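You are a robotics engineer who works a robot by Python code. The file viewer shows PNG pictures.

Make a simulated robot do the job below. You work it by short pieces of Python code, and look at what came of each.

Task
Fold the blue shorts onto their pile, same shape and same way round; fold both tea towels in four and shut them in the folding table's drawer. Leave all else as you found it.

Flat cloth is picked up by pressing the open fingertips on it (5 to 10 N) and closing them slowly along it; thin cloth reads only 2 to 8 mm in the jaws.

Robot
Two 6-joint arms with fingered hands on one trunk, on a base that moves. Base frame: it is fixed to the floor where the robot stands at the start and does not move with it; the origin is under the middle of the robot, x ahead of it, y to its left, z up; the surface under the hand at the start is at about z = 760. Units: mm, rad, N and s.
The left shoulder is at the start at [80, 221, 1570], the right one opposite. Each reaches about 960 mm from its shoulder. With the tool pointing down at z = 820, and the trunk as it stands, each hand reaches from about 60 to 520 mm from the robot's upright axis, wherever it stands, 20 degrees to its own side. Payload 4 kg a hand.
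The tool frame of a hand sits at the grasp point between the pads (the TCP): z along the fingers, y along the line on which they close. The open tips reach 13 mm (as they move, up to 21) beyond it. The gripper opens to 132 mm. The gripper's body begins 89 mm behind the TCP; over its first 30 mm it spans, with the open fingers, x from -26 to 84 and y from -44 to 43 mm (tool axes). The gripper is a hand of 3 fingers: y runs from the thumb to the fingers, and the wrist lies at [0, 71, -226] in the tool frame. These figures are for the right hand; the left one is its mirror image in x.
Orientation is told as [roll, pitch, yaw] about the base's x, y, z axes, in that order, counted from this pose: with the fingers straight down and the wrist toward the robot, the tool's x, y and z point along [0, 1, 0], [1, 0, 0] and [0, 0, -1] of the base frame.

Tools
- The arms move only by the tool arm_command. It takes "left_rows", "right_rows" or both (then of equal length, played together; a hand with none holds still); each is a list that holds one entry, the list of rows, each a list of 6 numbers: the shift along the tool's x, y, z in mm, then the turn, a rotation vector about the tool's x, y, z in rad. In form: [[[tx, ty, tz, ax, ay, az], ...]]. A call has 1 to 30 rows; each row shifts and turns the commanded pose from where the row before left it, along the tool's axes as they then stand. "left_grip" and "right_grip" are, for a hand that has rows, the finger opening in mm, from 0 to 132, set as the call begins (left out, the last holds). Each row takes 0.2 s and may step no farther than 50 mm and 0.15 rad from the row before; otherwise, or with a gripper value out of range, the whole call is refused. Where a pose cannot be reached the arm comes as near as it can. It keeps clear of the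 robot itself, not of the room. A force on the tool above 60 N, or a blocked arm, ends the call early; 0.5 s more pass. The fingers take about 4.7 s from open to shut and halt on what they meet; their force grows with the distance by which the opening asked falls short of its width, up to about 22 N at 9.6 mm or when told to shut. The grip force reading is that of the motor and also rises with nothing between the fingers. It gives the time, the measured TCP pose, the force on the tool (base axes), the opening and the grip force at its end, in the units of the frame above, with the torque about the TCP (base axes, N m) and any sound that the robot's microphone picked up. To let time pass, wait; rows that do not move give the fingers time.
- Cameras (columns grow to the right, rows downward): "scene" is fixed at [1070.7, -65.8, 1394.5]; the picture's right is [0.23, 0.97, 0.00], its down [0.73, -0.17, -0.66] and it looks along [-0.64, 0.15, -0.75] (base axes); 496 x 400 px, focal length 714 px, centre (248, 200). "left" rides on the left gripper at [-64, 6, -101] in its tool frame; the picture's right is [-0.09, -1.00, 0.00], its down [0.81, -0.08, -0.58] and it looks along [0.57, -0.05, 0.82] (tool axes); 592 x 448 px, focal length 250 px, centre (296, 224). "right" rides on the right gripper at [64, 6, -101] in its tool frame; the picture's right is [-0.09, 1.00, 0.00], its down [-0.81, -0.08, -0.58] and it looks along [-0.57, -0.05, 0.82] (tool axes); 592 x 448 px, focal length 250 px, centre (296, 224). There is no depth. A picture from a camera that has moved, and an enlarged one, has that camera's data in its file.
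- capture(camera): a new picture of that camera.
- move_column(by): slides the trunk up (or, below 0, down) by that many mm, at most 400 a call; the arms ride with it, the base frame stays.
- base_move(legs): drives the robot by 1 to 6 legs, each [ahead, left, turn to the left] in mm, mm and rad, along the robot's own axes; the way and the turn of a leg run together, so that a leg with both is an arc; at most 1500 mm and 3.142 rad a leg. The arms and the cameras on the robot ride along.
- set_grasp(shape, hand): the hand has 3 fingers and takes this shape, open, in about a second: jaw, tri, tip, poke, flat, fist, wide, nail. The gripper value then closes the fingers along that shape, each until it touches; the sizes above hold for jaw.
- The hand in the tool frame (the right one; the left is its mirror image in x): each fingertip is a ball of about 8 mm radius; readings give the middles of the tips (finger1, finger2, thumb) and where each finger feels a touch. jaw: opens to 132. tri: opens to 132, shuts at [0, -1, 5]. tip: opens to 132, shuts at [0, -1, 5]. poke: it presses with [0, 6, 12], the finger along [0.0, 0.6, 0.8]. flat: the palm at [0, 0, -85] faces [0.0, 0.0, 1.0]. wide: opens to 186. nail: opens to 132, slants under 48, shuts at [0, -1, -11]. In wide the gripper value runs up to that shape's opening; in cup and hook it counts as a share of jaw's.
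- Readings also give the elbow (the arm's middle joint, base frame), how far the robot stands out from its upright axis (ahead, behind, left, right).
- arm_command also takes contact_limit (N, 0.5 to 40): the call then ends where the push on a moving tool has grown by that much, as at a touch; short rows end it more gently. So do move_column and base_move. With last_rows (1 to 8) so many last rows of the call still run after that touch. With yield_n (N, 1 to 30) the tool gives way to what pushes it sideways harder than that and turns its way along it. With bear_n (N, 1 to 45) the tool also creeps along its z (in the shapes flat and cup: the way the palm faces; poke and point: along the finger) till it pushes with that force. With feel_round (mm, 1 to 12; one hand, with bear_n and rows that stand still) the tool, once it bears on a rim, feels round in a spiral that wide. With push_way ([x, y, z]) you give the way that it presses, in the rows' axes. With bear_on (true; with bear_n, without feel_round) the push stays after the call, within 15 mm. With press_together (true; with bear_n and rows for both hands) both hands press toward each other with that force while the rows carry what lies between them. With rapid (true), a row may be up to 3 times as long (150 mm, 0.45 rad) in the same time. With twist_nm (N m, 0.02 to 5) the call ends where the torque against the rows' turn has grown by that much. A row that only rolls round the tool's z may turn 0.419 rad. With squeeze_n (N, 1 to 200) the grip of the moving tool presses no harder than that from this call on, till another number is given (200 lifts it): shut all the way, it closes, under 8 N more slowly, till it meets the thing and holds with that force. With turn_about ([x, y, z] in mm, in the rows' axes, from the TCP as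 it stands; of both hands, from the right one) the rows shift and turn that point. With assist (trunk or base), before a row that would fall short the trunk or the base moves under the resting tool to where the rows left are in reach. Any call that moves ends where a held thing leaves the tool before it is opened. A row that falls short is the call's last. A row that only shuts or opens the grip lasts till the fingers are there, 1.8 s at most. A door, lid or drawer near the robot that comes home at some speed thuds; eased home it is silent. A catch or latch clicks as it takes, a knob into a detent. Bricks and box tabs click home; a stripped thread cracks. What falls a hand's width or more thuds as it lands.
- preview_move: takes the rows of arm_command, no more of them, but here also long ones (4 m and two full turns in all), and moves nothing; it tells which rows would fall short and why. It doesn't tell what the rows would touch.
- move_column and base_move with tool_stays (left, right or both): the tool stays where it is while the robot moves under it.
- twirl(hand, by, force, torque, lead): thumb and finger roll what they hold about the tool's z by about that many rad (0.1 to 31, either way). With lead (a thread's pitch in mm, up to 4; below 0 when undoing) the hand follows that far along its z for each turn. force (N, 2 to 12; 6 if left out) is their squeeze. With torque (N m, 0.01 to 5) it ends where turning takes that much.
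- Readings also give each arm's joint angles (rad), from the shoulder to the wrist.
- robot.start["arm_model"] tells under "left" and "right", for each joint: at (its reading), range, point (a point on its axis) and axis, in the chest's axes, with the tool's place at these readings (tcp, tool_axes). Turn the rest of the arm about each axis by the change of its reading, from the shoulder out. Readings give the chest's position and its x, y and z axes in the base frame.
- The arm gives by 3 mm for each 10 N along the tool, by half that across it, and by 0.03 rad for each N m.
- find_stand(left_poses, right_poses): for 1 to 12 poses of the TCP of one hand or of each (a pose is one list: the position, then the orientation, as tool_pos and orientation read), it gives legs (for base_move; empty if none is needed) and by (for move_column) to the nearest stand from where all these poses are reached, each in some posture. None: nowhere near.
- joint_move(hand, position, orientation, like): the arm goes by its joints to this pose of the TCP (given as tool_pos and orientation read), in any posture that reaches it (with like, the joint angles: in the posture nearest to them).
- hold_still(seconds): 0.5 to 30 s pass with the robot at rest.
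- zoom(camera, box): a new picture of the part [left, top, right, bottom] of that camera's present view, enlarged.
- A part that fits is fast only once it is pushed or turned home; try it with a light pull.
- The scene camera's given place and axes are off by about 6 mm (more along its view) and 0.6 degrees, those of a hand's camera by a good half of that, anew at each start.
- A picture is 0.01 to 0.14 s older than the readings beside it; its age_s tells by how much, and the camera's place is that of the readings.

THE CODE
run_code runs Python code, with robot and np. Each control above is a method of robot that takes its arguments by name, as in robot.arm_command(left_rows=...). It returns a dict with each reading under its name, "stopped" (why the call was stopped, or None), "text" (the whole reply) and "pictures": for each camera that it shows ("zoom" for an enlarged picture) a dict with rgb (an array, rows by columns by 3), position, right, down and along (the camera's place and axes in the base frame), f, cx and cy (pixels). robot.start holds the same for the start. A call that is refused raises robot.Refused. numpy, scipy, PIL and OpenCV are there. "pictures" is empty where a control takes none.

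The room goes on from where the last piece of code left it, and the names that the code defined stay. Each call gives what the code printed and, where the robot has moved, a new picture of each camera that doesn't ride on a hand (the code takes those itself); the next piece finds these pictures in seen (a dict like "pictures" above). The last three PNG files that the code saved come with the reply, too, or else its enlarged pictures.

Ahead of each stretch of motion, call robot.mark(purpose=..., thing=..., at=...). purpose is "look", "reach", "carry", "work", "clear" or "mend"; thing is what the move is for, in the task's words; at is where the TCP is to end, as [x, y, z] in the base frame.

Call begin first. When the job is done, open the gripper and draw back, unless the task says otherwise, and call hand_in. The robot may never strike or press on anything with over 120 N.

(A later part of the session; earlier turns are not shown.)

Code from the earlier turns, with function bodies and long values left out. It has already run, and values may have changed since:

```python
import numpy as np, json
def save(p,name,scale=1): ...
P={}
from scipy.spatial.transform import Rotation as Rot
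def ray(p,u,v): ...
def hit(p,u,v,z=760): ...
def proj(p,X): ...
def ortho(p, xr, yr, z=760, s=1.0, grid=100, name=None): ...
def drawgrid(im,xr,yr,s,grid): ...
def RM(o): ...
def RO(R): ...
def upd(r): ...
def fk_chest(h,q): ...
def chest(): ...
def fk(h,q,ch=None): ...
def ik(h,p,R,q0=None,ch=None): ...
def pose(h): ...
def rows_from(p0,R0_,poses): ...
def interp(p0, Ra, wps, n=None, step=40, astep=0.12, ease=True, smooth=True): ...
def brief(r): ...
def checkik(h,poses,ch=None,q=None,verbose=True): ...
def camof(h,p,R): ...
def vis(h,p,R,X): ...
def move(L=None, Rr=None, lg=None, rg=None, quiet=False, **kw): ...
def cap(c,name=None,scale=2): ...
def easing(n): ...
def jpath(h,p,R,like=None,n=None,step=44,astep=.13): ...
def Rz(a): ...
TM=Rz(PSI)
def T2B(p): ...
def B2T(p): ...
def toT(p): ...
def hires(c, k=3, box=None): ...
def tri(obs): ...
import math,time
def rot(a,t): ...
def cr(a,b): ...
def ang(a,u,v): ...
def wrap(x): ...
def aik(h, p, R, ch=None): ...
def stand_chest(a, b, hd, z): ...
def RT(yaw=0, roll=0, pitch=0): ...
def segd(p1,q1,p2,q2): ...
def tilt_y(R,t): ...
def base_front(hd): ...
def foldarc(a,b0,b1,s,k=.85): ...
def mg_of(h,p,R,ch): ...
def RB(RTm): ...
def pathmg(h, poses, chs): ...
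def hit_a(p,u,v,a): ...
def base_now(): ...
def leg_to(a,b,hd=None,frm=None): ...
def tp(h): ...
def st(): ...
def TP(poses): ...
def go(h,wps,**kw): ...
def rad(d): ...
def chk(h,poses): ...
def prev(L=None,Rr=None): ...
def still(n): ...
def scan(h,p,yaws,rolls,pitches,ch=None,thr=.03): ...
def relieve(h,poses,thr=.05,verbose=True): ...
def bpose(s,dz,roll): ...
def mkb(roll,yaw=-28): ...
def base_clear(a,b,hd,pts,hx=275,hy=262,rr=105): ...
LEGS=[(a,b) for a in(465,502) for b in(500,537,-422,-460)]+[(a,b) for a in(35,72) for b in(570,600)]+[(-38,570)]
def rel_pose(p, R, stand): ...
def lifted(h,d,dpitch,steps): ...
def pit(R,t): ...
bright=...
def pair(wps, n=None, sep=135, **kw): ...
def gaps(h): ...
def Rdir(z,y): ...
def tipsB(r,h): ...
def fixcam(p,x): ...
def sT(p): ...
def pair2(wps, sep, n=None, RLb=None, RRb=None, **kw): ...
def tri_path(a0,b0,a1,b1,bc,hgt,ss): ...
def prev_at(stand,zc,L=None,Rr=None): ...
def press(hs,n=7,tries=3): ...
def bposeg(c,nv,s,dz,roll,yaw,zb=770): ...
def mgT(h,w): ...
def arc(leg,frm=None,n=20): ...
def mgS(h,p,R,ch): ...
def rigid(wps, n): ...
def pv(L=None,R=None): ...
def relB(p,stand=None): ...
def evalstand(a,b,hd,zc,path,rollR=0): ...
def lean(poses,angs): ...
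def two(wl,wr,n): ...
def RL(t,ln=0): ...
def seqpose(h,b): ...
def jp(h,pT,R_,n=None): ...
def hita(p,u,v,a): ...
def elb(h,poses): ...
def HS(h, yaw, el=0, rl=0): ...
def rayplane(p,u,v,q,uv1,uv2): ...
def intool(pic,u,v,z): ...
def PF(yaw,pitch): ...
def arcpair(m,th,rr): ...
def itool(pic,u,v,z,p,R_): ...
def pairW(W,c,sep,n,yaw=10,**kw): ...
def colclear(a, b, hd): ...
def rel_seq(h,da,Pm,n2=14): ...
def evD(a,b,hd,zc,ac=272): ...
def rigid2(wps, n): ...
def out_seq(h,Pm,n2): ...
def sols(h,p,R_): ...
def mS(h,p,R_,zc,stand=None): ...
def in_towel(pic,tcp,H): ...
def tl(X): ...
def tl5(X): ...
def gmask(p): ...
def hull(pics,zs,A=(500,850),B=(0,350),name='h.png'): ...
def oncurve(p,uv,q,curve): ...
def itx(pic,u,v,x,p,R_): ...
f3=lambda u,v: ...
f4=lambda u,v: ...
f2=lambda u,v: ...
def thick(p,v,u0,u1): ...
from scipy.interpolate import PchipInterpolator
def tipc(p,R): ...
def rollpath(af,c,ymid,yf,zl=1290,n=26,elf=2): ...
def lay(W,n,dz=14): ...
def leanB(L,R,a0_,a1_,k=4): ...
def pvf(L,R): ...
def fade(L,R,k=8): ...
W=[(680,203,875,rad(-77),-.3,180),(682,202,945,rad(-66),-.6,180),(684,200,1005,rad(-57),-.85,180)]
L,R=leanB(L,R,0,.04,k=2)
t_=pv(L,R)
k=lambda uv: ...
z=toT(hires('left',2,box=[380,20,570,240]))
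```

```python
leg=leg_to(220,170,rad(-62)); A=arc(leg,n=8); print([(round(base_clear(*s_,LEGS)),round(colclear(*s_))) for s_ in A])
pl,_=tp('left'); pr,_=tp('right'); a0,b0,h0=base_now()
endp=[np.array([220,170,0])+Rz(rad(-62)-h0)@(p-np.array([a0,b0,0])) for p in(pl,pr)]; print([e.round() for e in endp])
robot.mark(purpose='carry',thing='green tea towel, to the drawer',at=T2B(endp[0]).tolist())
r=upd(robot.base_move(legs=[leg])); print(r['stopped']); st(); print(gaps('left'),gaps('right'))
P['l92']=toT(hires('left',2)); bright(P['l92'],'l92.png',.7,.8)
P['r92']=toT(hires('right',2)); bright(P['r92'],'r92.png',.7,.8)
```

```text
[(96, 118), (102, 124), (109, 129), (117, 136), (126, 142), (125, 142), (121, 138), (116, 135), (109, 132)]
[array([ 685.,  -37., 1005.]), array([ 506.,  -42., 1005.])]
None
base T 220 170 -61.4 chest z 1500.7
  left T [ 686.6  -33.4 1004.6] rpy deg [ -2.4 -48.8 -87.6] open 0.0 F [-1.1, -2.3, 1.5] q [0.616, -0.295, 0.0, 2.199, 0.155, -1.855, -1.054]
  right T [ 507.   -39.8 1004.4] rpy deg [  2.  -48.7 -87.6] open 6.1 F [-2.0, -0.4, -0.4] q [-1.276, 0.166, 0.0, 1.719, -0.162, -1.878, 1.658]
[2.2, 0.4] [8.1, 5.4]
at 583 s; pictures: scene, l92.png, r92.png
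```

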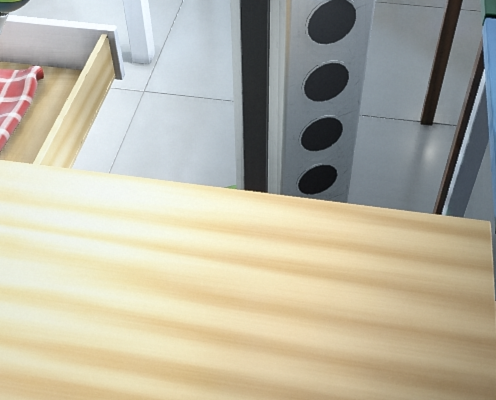

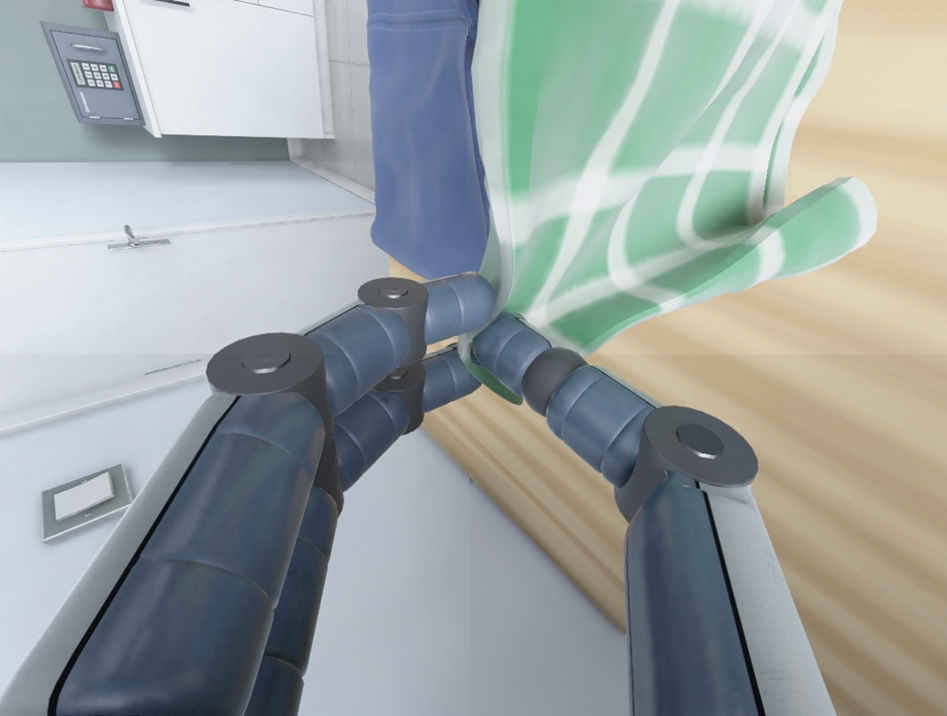

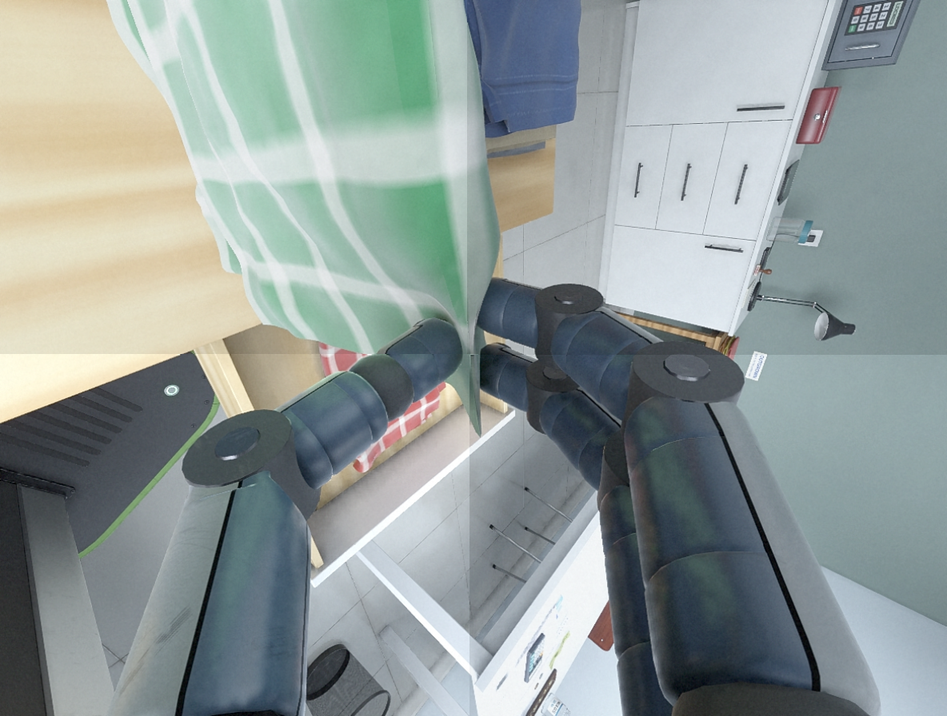

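```python
def pairP(w):
    a,b,z,y,p,s,ln,tv,tz=w; e=Rz(y)@np.array([0,s/2,0]); Q=PF(y,p)
    QL=rot(Q[:,1],-ln)@Q; QL=Rz(tv)@rot(QL[:,2],tz)@QL; QR=rot(Q[:,1],ln)@Q
    return (np.array([a,b,z])+e,QL),(np.array([a,b,z])-e,QR)
def pair(wps,n):
    W=np.array([PS]+[list(w) for w in wps],float)
    dd=[max(np.linalg.norm(W[i+1,:3]-W[i,:3]),np.abs(W[i+1,[3,4,7,8]]-W[i,[3,4,7,8]]).sum()*250,1e-3) for i in range(len(W)-1)]
    t=np.r_[0,np.cumsum(dd)]; X=PchipInterpolator(t,W)(np.clip(easing(n)*t[-1],0,t[-1])); o=[pairP(x) for x in X]
    return TP([x[0] for x in o]),TP([x[1] for x in o])
PS=[596.8,-36.6,1004.5,rad(-87.6),-.85,180,.04,0,0]
Y=rad(-90)
for tv,tz in[(-.5,0),(-.35,.3),(0,.5)]:
    W=[(450,-95,1003,Y,-.83,181,.04,tv*.3,tz*.3),(320,-205,975,Y,-.75,182,.04,tv*.7,tz*.7),(264,-320,895,Y,-.6,183,.04,tv,tz)]
    L,R=pair(W,20); chk('left',L); chk('right',R); print(tv,tz,pv(L,R))
```

```text
left 20 rows, min margin 0.16 max joint step 0.13
right 20 rows, min margin 0.1 max joint step 0.14
-0.5 0 left hand would fall short: row 4, 5, 6, 7, 8, 9, 10 (row 4: the arm would meet the robot's body; short by 7.0 mm and 0.0 rad; no clear posture reache
left 20 rows, min margin 0.16 max joint step 0.13
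right 20 rows, min margin 0.1 max joint step 0.14
-0.35 0.3 left hand would fall short: row 4, 5, 6, 7, 8, 9, 10, 11 (row 4: the arm would meet the robot's body; short by 16.0 mm and 0.017 rad; no clear posture
left 20 rows, min margin 0.17 max joint step 0.13
right 20 rows, min margin 0.1 max joint step 0.14
0 0.5 left hand would fall short: row 4, 5, 6, 7, 8, 9, 10, 11, 12, 13 (row 4: the arm would meet the robot's body; short by 25.0 mm and 0.035 rad; no clear
at 585 s; pictures: scene
```

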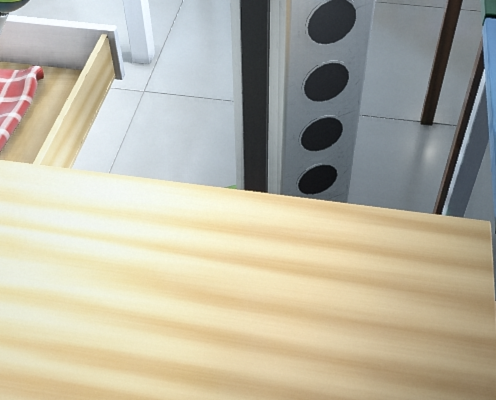

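```python
tv,tz=-.5,0
for w1 in[(480,-125,1015,Y,-.85),(470,-135,1015,Y,-.85),(470,-150,1020,Y,-.85),(490,-150,1020,Y,-.85)]:
    W=[w1+(181,.04,tv*.4,0),(340,-245,990,Y,-.78,182,.04,tv*.8,0),(264,-325,895,Y,-.6,183,.04,tv,tz)]
    L,R=pair(W,20); chk('left',L); chk('right',R); print(w1[:3],pv(L,R))
```

```text
left 20 rows, min margin 0.15 max joint step 0.13
right 20 rows, min margin 0.08 max joint step 0.11
(480, -125, 1015) ok
left 20 rows, min margin 0.15 max joint step 0.13
right 20 rows, min margin 0.08 max joint step 0.11
(470, -135, 1015) ok
left 20 rows, min margin 0.14 max joint step 0.13
right 20 rows, min margin 0.08 max joint step 0.11
(470, -150, 1020) ok
left 20 rows, min margin 0.13 max joint step 0.13
right 20 rows, min margin 0.08 max joint step 0.11
(490, -150, 1020) ok
at 585 s; pictures: scene
```

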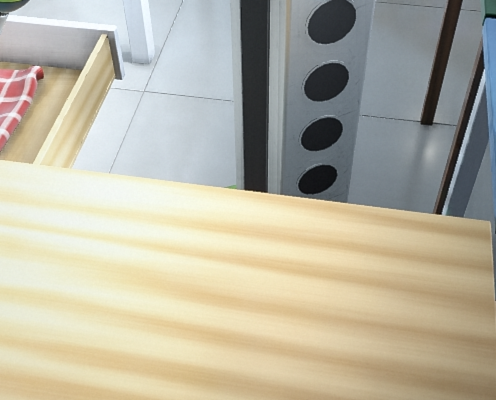

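```python
W=[(470,-133,1017,Y,-.85,181,.04,tv*.4,0),(340,-243,992,Y,-.78,182,.04,tv*.8,0),(264,-325,895,Y,-.6,183,.04,tv,0)]
L,R=pair(W,20); t_=pv(L,R); print(t_)
if t_=='ok':
    robot.mark(purpose='carry',thing='green tea towel, to the drawer',at=L[-1][0].tolist())
    r=move(L=L,Rr=R,quiet=True); PS=list(W[-1]); print(r['stopped']); st(); print(gaps('left'),gaps('right'))
    P['l93']=toT(hires('left',2)); bright(P['l93'],'l93.png',.7,.9)
    P['r93']=toT(hires('right',2)); bright(P['r93'],'r93.png',.7,.9)
```

```text
ok
None
base T 220 170 -61.4 chest z 1500.7
  left T [ 353.7 -326.   894.2] rpy deg [  -2.4  -34.2 -118.7] open 0.0 F [-3.1, -1.2, 1.0] q [-0.62, 0.265, 0.0, 1.335, -0.009, -1.705, -0.405]
  right T [ 170.7 -325.9  894.1] rpy deg [  2.4 -34.6 -90. ] open 6.1 F [0.2, -0.3, -0.1] q [0.129, -0.307, 0.0, 1.957, 0.065, -1.723, 0.353]
[2.2, 0.9] [8.1, 5.4]
at 590 s; pictures: scene, l93.png, r93.png
```

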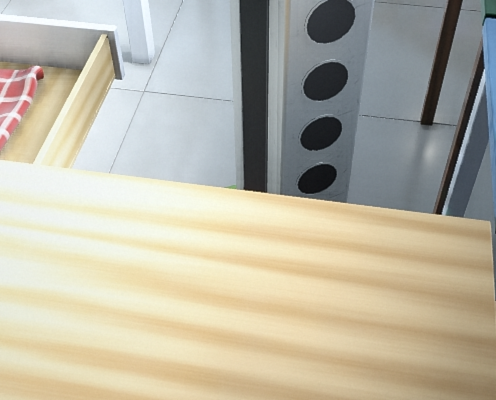

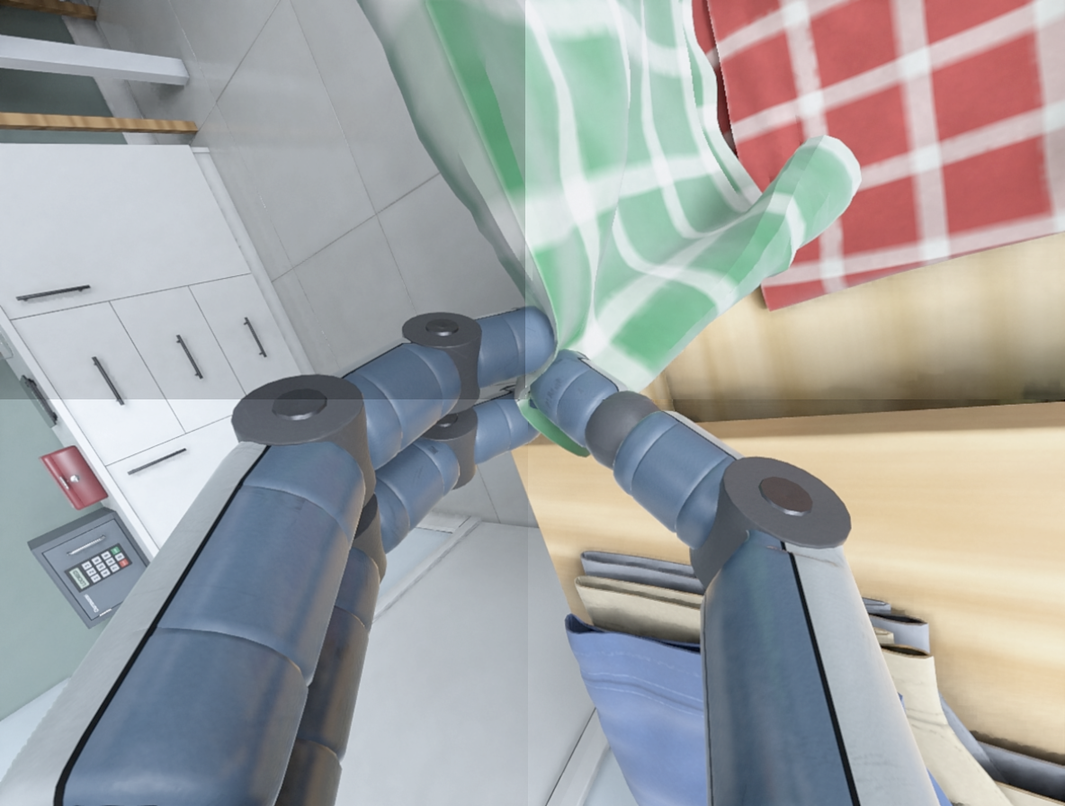

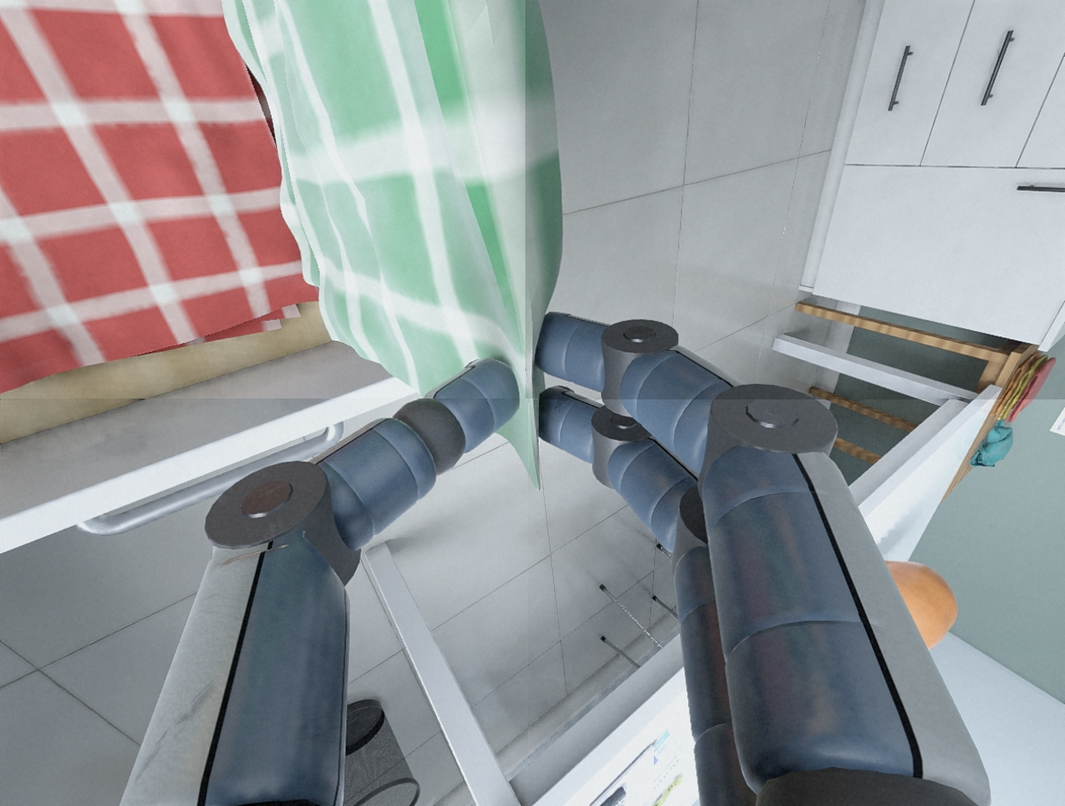

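```python
k9=lambda uv:(uv[0]/.9,uv[1]/.9)
for uv in[(695,0),(715,85),(730,150),(762,195),(800,145),(830,137),(860,178),(830,228),(785,272)]: print(uv,hit(P['l93'],*k9(uv),722).round())
for uv in[(225,0),(282,205),(305,280),(335,340)]: print('r',uv,hit(P['r93'],*k9(uv),722).round())
print('red',[hit(P['l93'],*k9(uv),650).round() for uv in[(770,310),(1065,232),(710,0)]],[hit(P['r93'],*k9(uv),650).round() for uv in[(318,298),(0,390)]])
z=toT(hires('left',2,box=[280,30,500,270])); bright(z,'z1.png',.8,1)
for zc in(1500,1420):
    print(zc,[ (p,mS('left',(354,b,z_),PF(Y,p),zc,base_now()),mS('right',(171,b,z_),PF(Y,p),zc,base_now())) for b,z_,p in[(-130,838,-.3),(-200,790,-.2),(-305,695,0),(-305,695,-.25),(-305,695,.2)]])
```

```text
(695, 0) [ 236. -309.  722.]
(715, 85) [ 272. -307.  722.]
(730, 150) [ 301. -306.  722.]
(762, 195) [ 326. -296.  722.]
(800, 145) [ 311. -277.  722.]
(830, 137) [ 312. -266.  722.]
(860, 178) [ 333. -257.  722.]
(830, 228) [ 350. -271.  722.]
(785, 272) [ 365. -291.  722.]
r (225, 0) [ 280. -309.  722.]
r (282, 205) [ 205. -303.  722.]
r (305, 280) [ 169. -301.  722.]
r (335, 340) [ 134. -305.  722.]
red [array([ 399., -315.,  650.]), array([ 389., -184.,  650.]), array([ 216., -317.,  650.])] [array([ 139., -312.,  650.]), array([ 135., -147.,  650.])]
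1500 [(-0.3, 0.09, 0.28), (-0.2, 0.19, 0.19), (0, -9, 0.36), (-0.25, -9, 0.5), (0.2, -9, -9)]
1420 [(-0.3, -0.14, 0.07), (-0.2, -0.07, -0.03), (0, -9, 0.04), (-0.25, -9, 0.23), (0.2, -9, -0.06)]
at 591 s; pictures: z1.png
```

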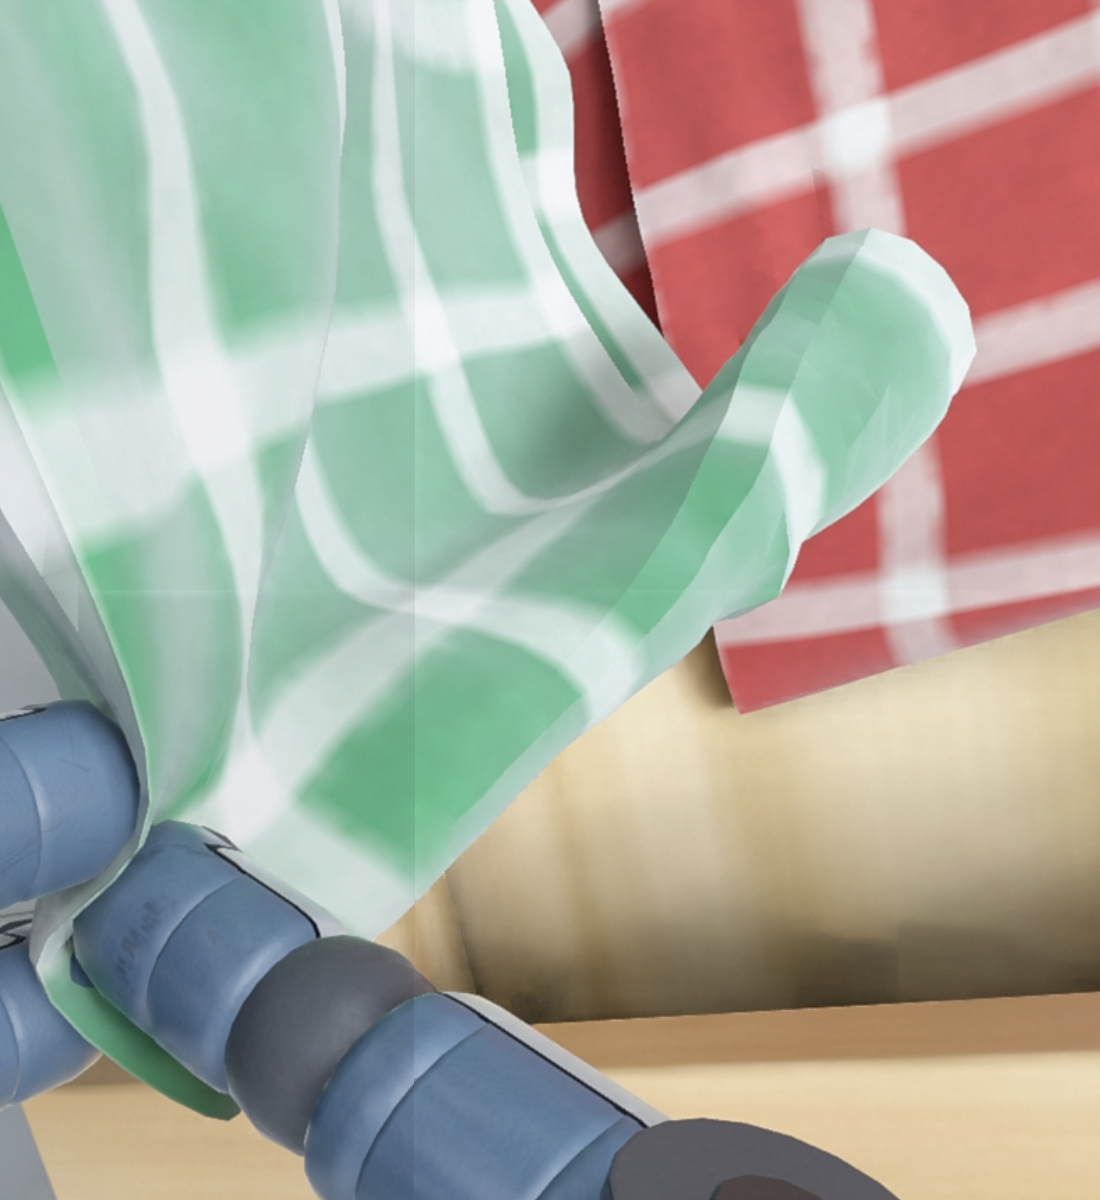

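```python
W=[(292,-352,862,Y,-.6,183,.04,-.5,0),(294,-354,832,Y,-.6,183,.04,-.5,0),(272,-342,820,Y,-.6,183,.04,-.5,0),(254,-322,811,Y,-.6,183,.04,-.45,0)]
L,R=pair(W,14); chk('left',L); chk('right',R); t_=pv(L,R); print(t_)
PS_=PS; PS=list(W[-1]); L2,R2=pair([(255,-235,760,Y,-.64,183,.04,-.25,0),(257,-165,693,Y,-.68,183,.04,-.05,0)],12); chk('left',L2); chk('right',R2); print(pv(L+L2,R+R2)); PS=PS_
```

```text
left 14 rows, min margin 0.32 max joint step 0.06
right 14 rows, min margin 0.28 max joint step 0.04
ok
left 12 rows, min margin 0.58 max joint step 0.3
right 12 rows, min margin 0.54 max joint step 0.27
ok
at 591 s; pictures: scene
```

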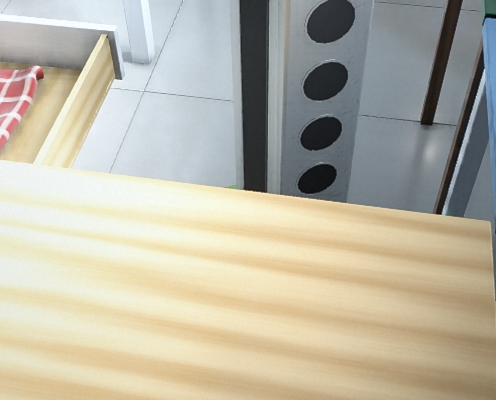

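```python
robot.mark(purpose='carry',thing='green tea towel, into the drawer',at=L[-1][0].tolist())
r=move(L=L,Rr=R,quiet=True); PS=list(W[-1]); print(r['stopped']); st(); print(gaps('left'),gaps('right'))
P['l94']=toT(hires('left',2)); bright(P['l94'],'l94.png',.7,.9)
P['r94']=toT(hires('right',2)); bright(P['r94'],'r94.png',.7,.9)
```

```text
None
base T 220 170 -61.4 chest z 1500.7
  left T [ 346.1 -322.2  811.6] rpy deg [  -2.   -34.4 -116. ] open 0.0 F [-2.9, -2.0, 1.4] q [-0.646, 0.305, 0.0, 1.031, -0.005, -1.436, -0.326]
  right T [ 162.5 -322.2  810.8] rpy deg [  2.3 -34.2 -90.4] open 6.1 F [1.2, -1.4, -0.1] q [0.152, -0.284, 0.0, 1.693, 0.063, -1.492, 0.323]
[2.2, 0.9] [8.1, 5.4]
at 595 s; pictures: scene, l94.png, r94.png
```

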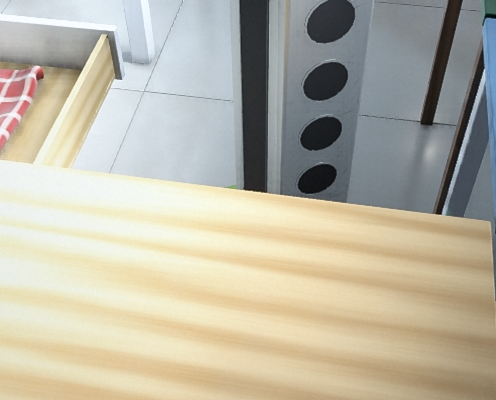

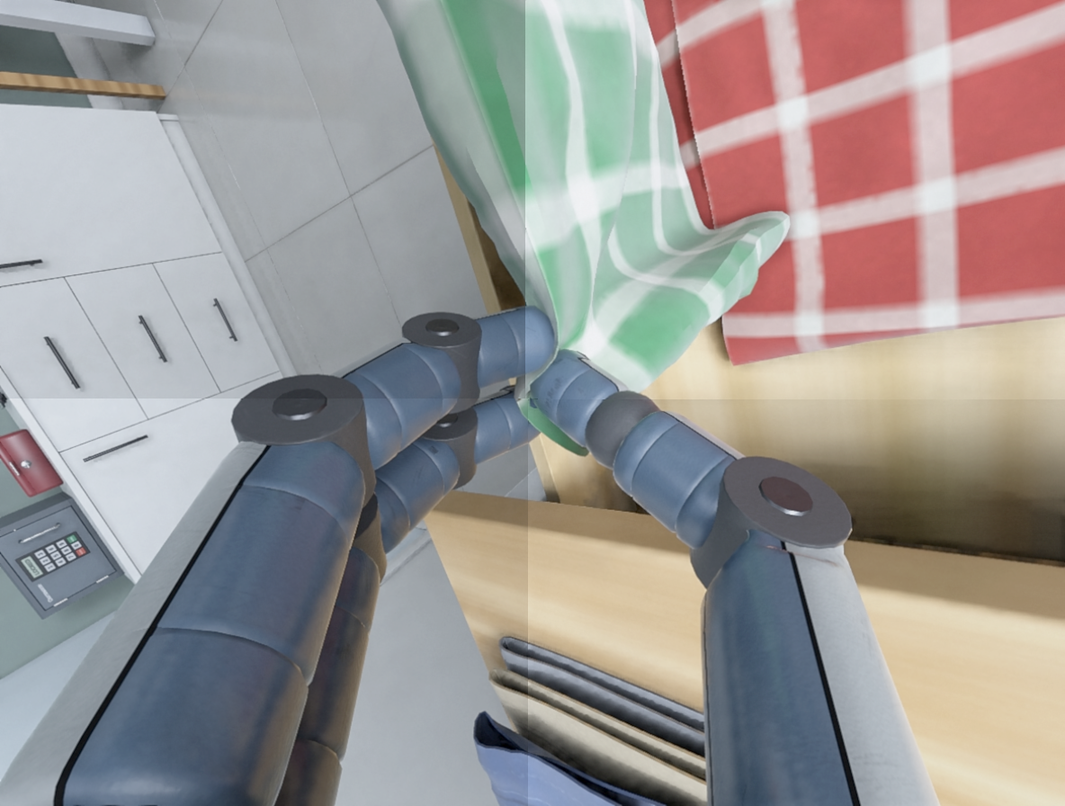

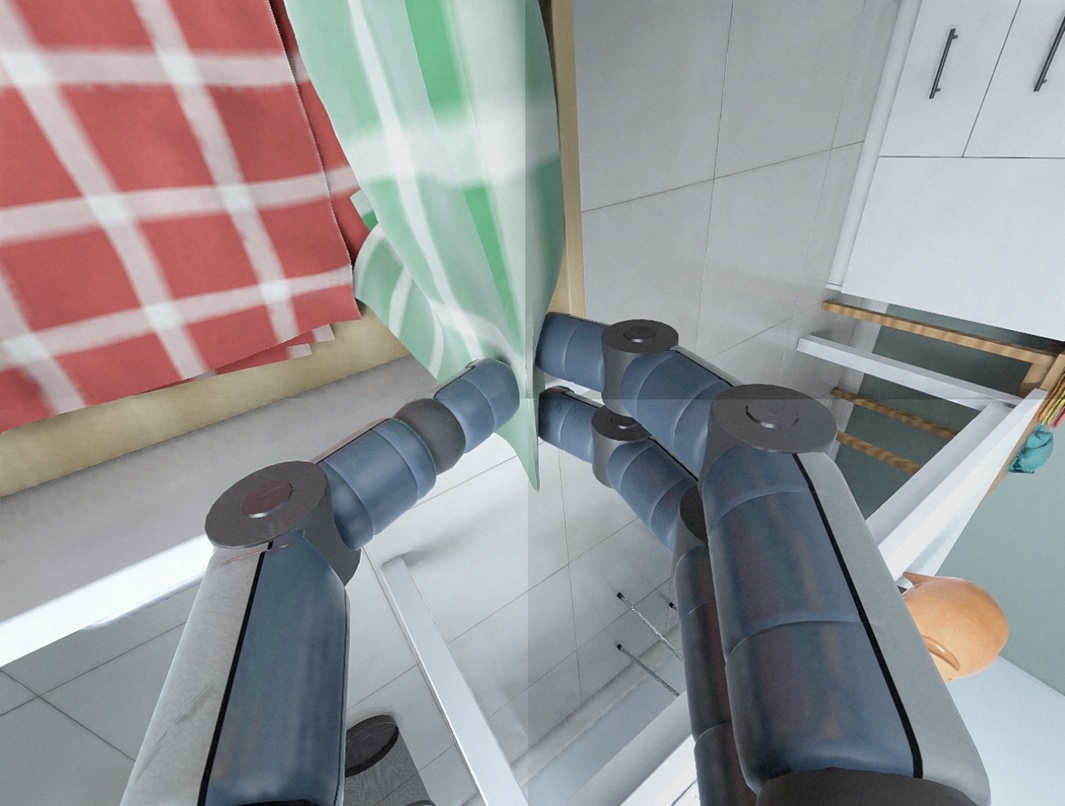

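```python
for uv in[(645,0),(665,80),(690,190),(712,229),(750,215),(785,213),(790,228),(760,262)]: print(uv,hit(P['l94'],*k9(uv),655).round())
for uv in[(285,0),(352,195),(372,228),(355,270),(355,295)]: print('r',uv,hit(P['r94'],*k9(uv),655).round())
z=toT(hires('left',2,box=[300,40,480,230])); bright(z,'z1.png',.8,1.1)
z=toT(hires('right',2,box=[140,60,300,230])); bright(z,'z2.png',.8,1.1)
```

```text
(645, 0) [ 223. -328.  655.]
(665, 80) [ 256. -325.  655.]
(690, 190) [ 305. -322.  655.]
(712, 229) [ 326. -315.  655.]
(750, 215) [ 324. -297.  655.]
(785, 213) [ 328. -283.  655.]
(790, 228) [ 335. -282.  655.]
(760, 262) [ 347. -296.  655.]
r (285, 0) [ 268. -323.  655.]
r (352, 195) [ 197. -327.  655.]
r (372, 228) [ 181. -332.  655.]
r (355, 270) [ 163. -318.  655.]
r (355, 295) [ 151. -314.  655.]
at 595 s; pictures: z1.png, z2.png
```

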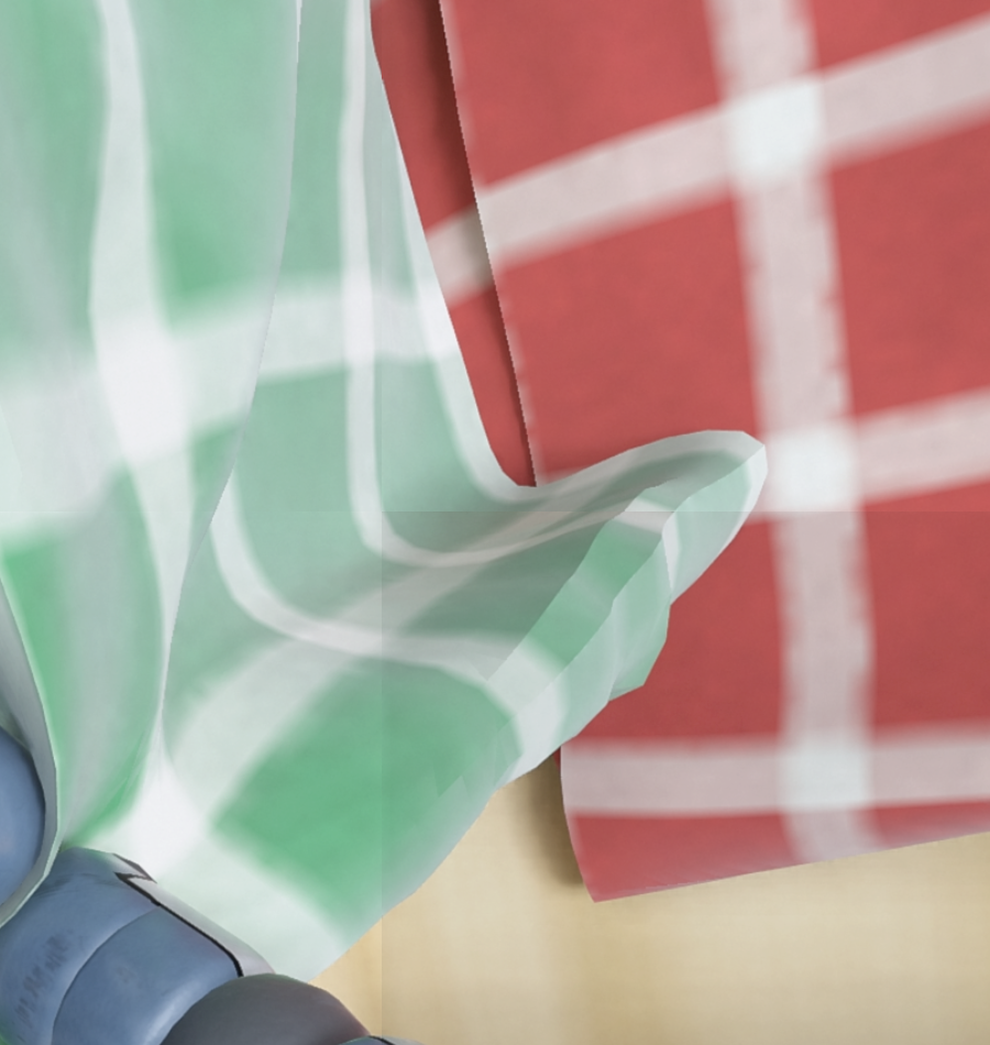

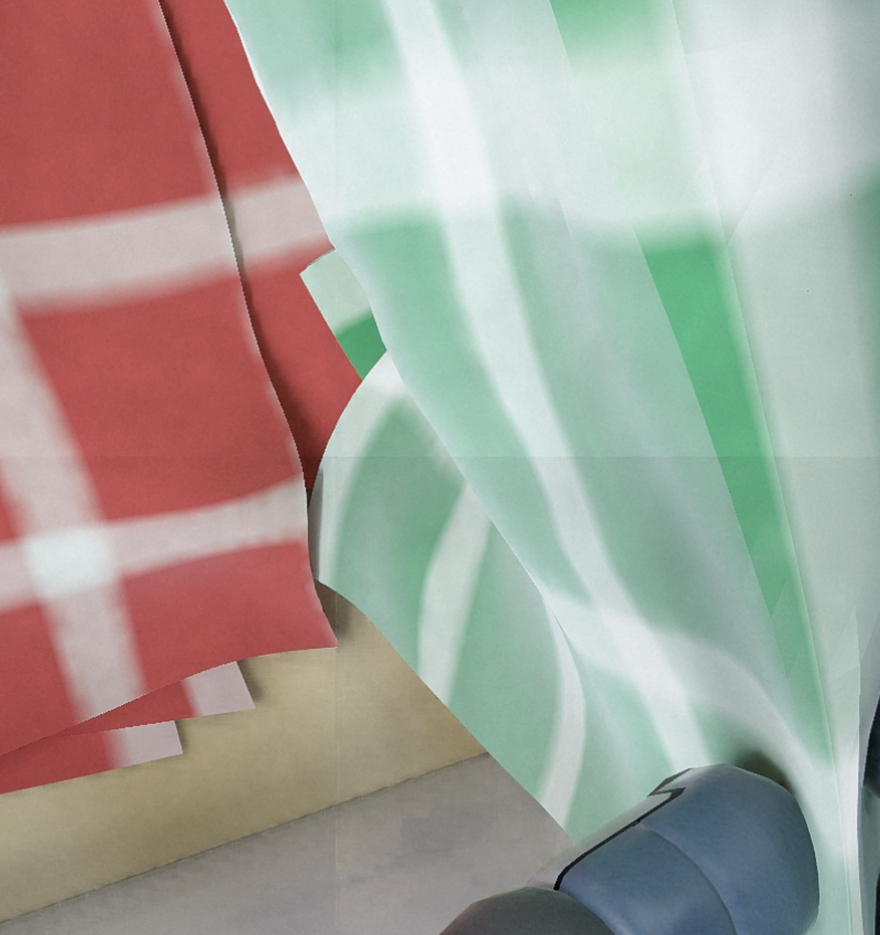

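```python
def pairP(w):
    a,b,z,y,p,s,ln,tv,tz=w[:9]; dz=w[9] if len(w)>9 else 0; e=Rz(y)@np.array([0,math.sqrt(s*s-dz*dz)/2,0])-[0,0,dz/2]; Q=PF(y,p)
    QL=rot(Q[:,1],-ln)@Q; QL=Rz(tv)@rot(QL[:,2],tz)@QL; QR=rot(Q[:,1],ln)@Q
    return (np.array([a,b,z])+e,QL),(np.array([a,b,z])-e,QR)
PS=PS[:9]+[0]
W=[(268,-300,836,Y,-.6,183,.04,-.45,0,32)]
L,R=pair(W,7); chk('left',L); chk('right',R); t_=pv(L,R); print(t_)
if t_=='ok':
    robot.mark(purpose='mend',thing='green tea towel, lower edge',at=R[-1][0].tolist())
    r=move(L=L,Rr=R,quiet=True); PS=list(W[-1]); print(r['stopped']); st(); print(gaps('left'),gaps('right'))
    P['l95']=toT(hires('left',2)); bright(P['l95'],'l95.png',.7,.9)
    P['r95']=toT(hires('right',2)); bright(P['r95'],'r95.png',.7,.9)
```

```text
left 7 rows, min margin 0.51 max joint step 0.03
right 7 rows, min margin 0.41 max joint step 0.03
ok
None
base T 220 170 -61.4 chest z 1500.7
  left T [ 357.6 -300.2  819.8] rpy deg [  -2.1  -34.4 -116. ] open 0.0 F [-3.8, -1.3, 1.7] q [-0.627, 0.222, 0.0, 1.175, -0.005, -1.496, -0.347]
  right T [ 178.8 -299.7  852. ] rpy deg [  2.3 -34.6 -89.9] open 6.1 F [1.1, -0.9, -1.2] q [0.059, -0.351, 0.0, 1.864, 0.066, -1.585, 0.414]
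[2.2, 0.9] [8.1, 5.4]
at 598 s; pictures: scene, l95.png, r95.png
```

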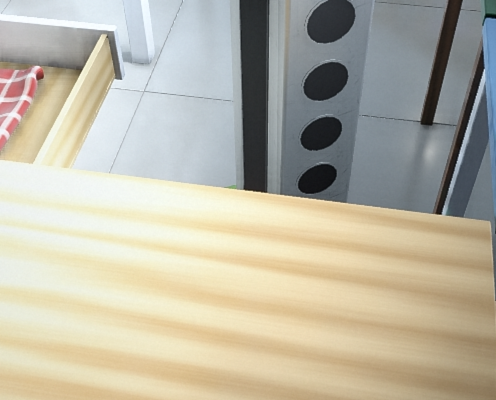

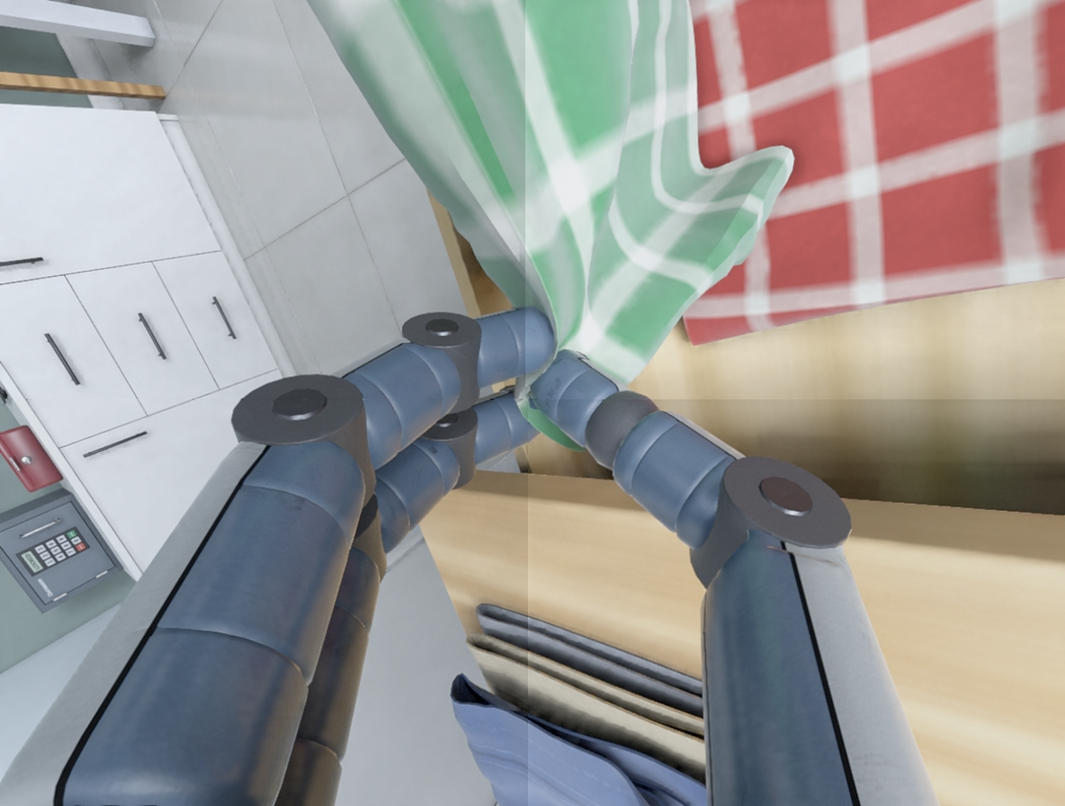

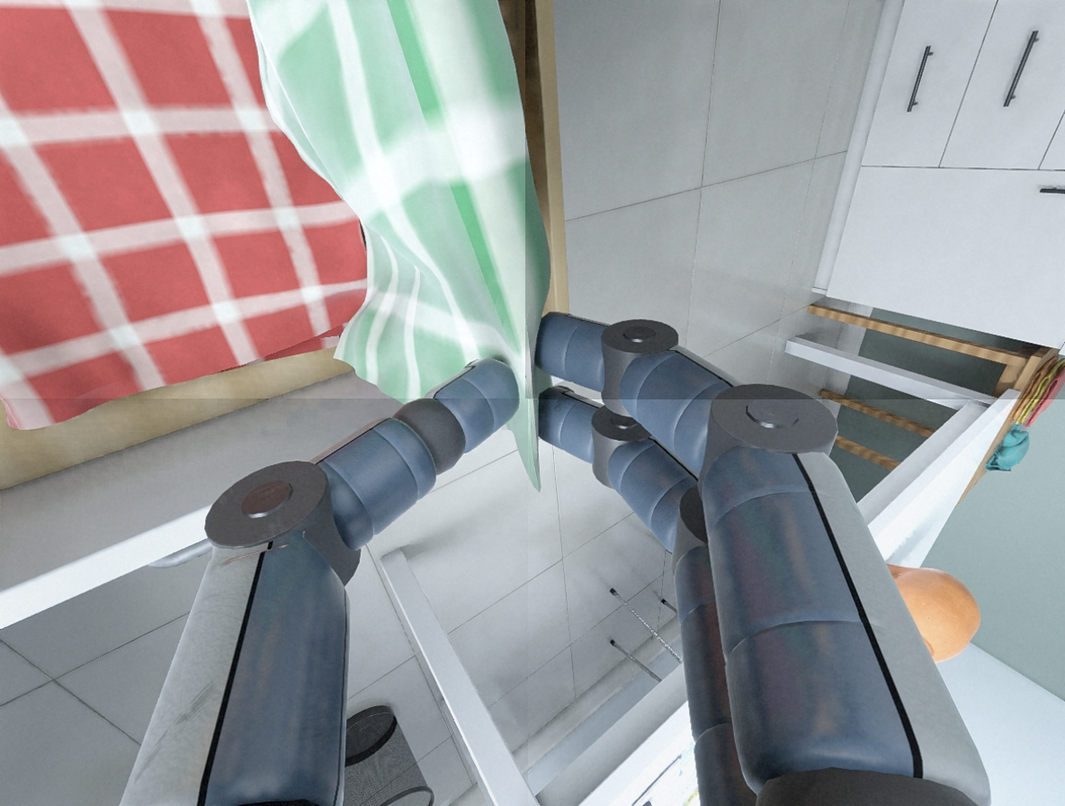

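```python
W=[(270,-335,852,Y,-.6,183,.04,-.45,0,6),(272,-335,830,Y,-.6,183,.04,-.45,0,0),(272,-298,808,Y,-.6,183,.04,-.4,0,0),(268,-228,760,Y,-.63,183,.04,-.25,0,0),(256,-156,699,Y,-.64,183,.04,-.08,0,0)]
L,R=pair(W,22); chk('left',L); chk('right',R); t_=pv(L,R); print(t_)
if t_=='ok':
    robot.mark(purpose='carry',thing='green tea towel, into the drawer',at=L[-1][0].tolist())
    r=move(L=L,Rr=R,quiet=True); PS=list(W[-1]); print(r['stopped']); st(); print(gaps('left'),gaps('right'))
    P['l96']=toT(hires('left',2)); bright(P['l96'],'l96.png',.7,.9)
    P['r96']=toT(hires('right',2)); bright(P['r96'],'r96.png',.7,.9)
    P['s96']=sT(hires('scene',2,box=[0,0,160,190])); bright(P['s96'],'s96.png',.9,1)
```

```text
left 22 rows, min margin 0.47 max joint step 0.07
right 22 rows, min margin 0.38 max joint step 0.06
ok
None
base T 220 170 -61.4 chest z 1500.7
  left T [ 347.5 -156.   698.9] rpy deg [ -2.7 -36.5 -94.1] open 0.0 F [-1.3, -1.7, 1.3] q [-0.799, -0.049, 0.0, 1.103, 0.056, -1.105, 0.175]
  right T [ 163.5 -154.7  699.9] rpy deg [  2.3 -36.3 -90. ] open 6.1 F [-0.8, -0.7, 0.0] q [-0.396, -0.489, 0.0, 1.445, 0.084, -0.976, 0.824]
[2.2, 0.1] [8.1, 5.4]
at 603 s; pictures: scene, l96.png, r96.png, s96.png
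```

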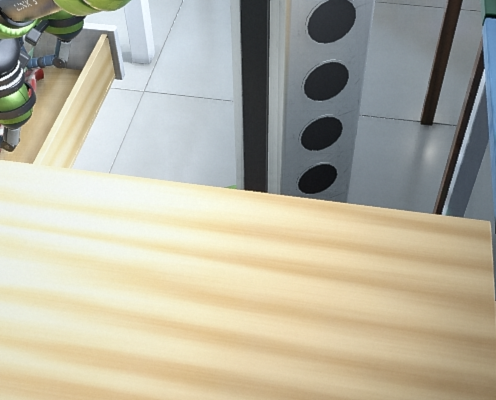

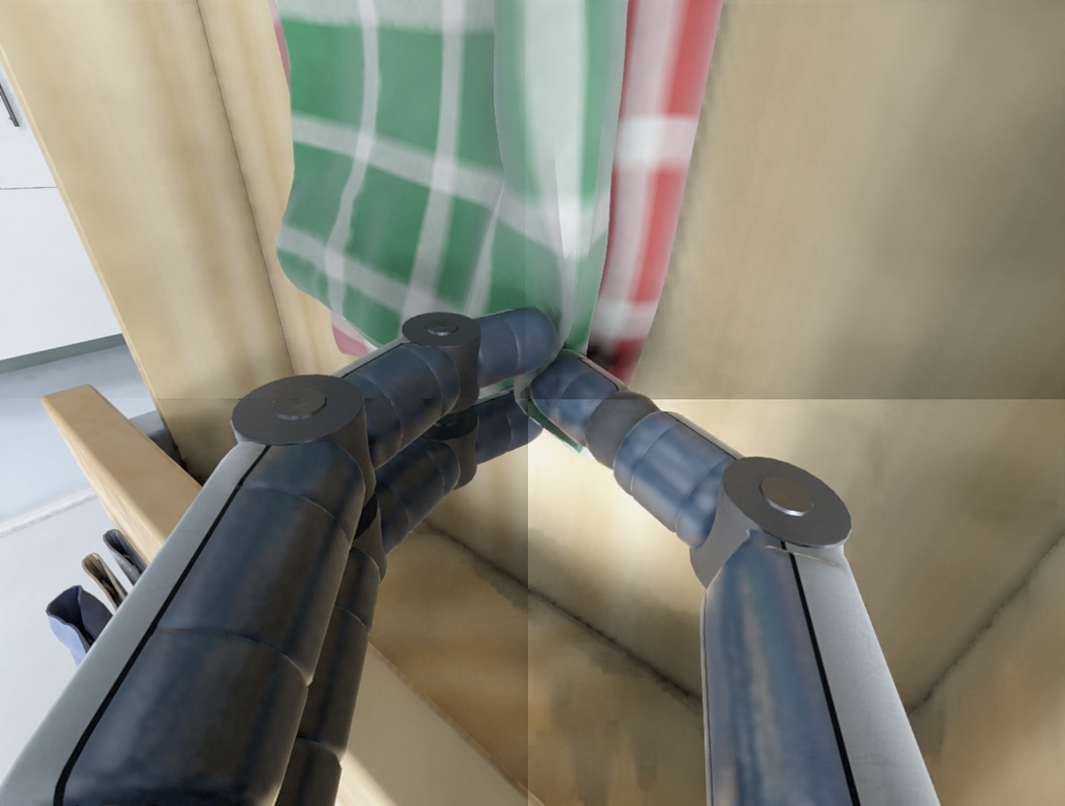

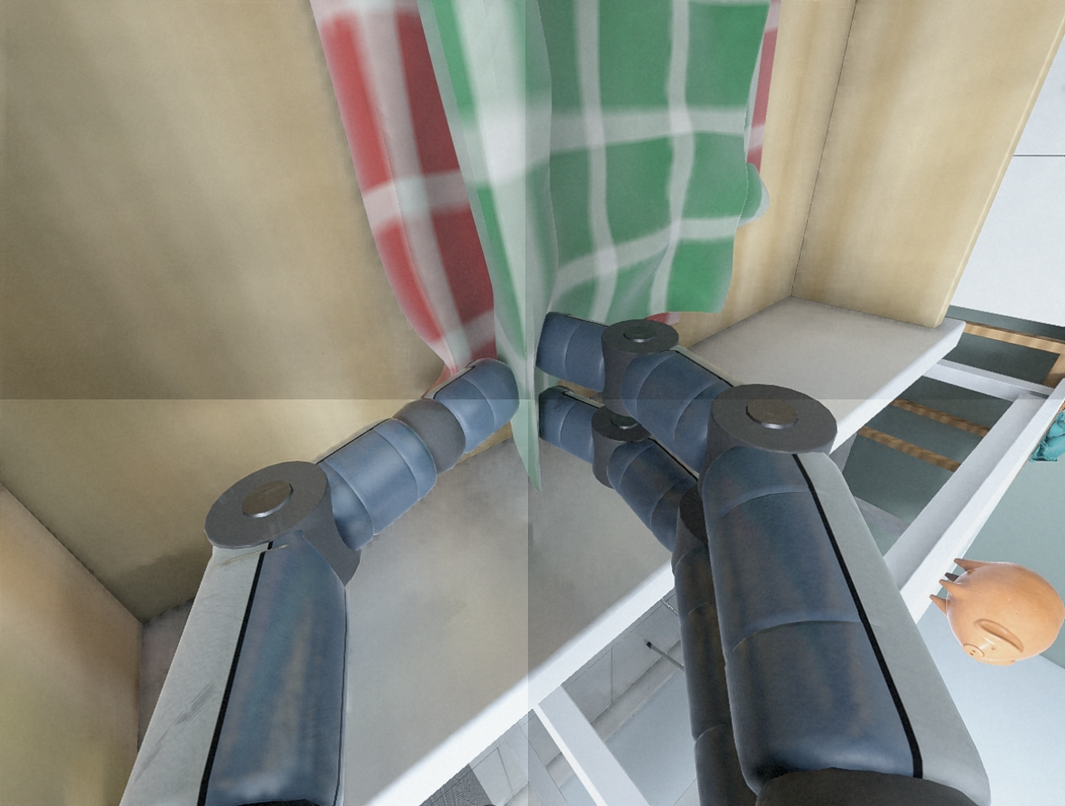

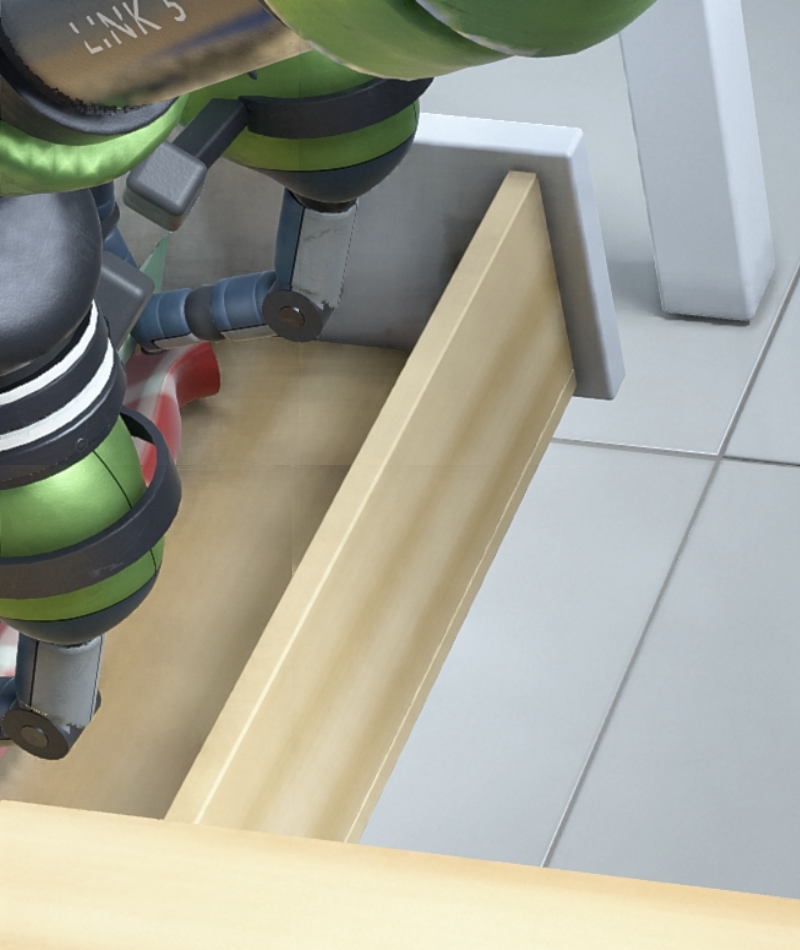

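```python
def out2(h,Pm,n2):
    p,R_=tp(h); q=p+[0,8,-6]; o=interp(p,R_,[(q,R_)],n=2)+[(q,R_)]*2
    o+=interp(q,R_,[(q+[0,19,26],R_),(q+[0,18,110],R_),Pm],n=n2)
    return TP(o)
L=out2('left',(np.array([352,-185,880.]),PF(rad(-90),-.6)),11); R=out2('right',(np.array([150,-185,880.]),PF(rad(-88),-.6)),11)
chk('left',L); chk('right',R); t_=pv(L,R); print(t_)
if t_=='ok':
    robot.mark(purpose='clear',thing='green tea towel',at=L[-1][0].tolist())
    r=move(L=L,Rr=R,lg=26,rg=28,quiet=True); print(r['stopped']); st()
    P['l97']=toT(hires('left',2)); bright(P['l97'],'l97.png',.7,.9)
    P['r97']=toT(hires('right',2)); bright(P['r97'],'r97.png',.7,.9)
    P['s97']=sT(hires('scene',2,box=[0,0,160,190])); bright(P['s97'],'s97.png',.9,1)
```

```text
left 15 rows, min margin 0.28 max joint step 0.11
right 15 rows, min margin 0.45 max joint step 0.13
ok
None
base T 220 170 -61.4 chest z 1500.7
  left T [ 352.  -184.8  880.2] rpy deg [ -0.1 -34.7 -89.9] open 27.0 F [-0.8, -1.4, 0.6] q [-0.801, -0.124, 0.0, 1.754, 0.03, -1.717, 0.307]
  right T [ 150.4 -185.1  880.5] rpy deg [  0.2 -34.5 -87.9] open 28.1 F [-1.0, -0.1, -0.4] q [-0.148, -0.656, 0.0, 2.122, 0.058, -1.543, 0.606]
at 607 s; pictures: scene, l97.png, r97.png, s97.png
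```

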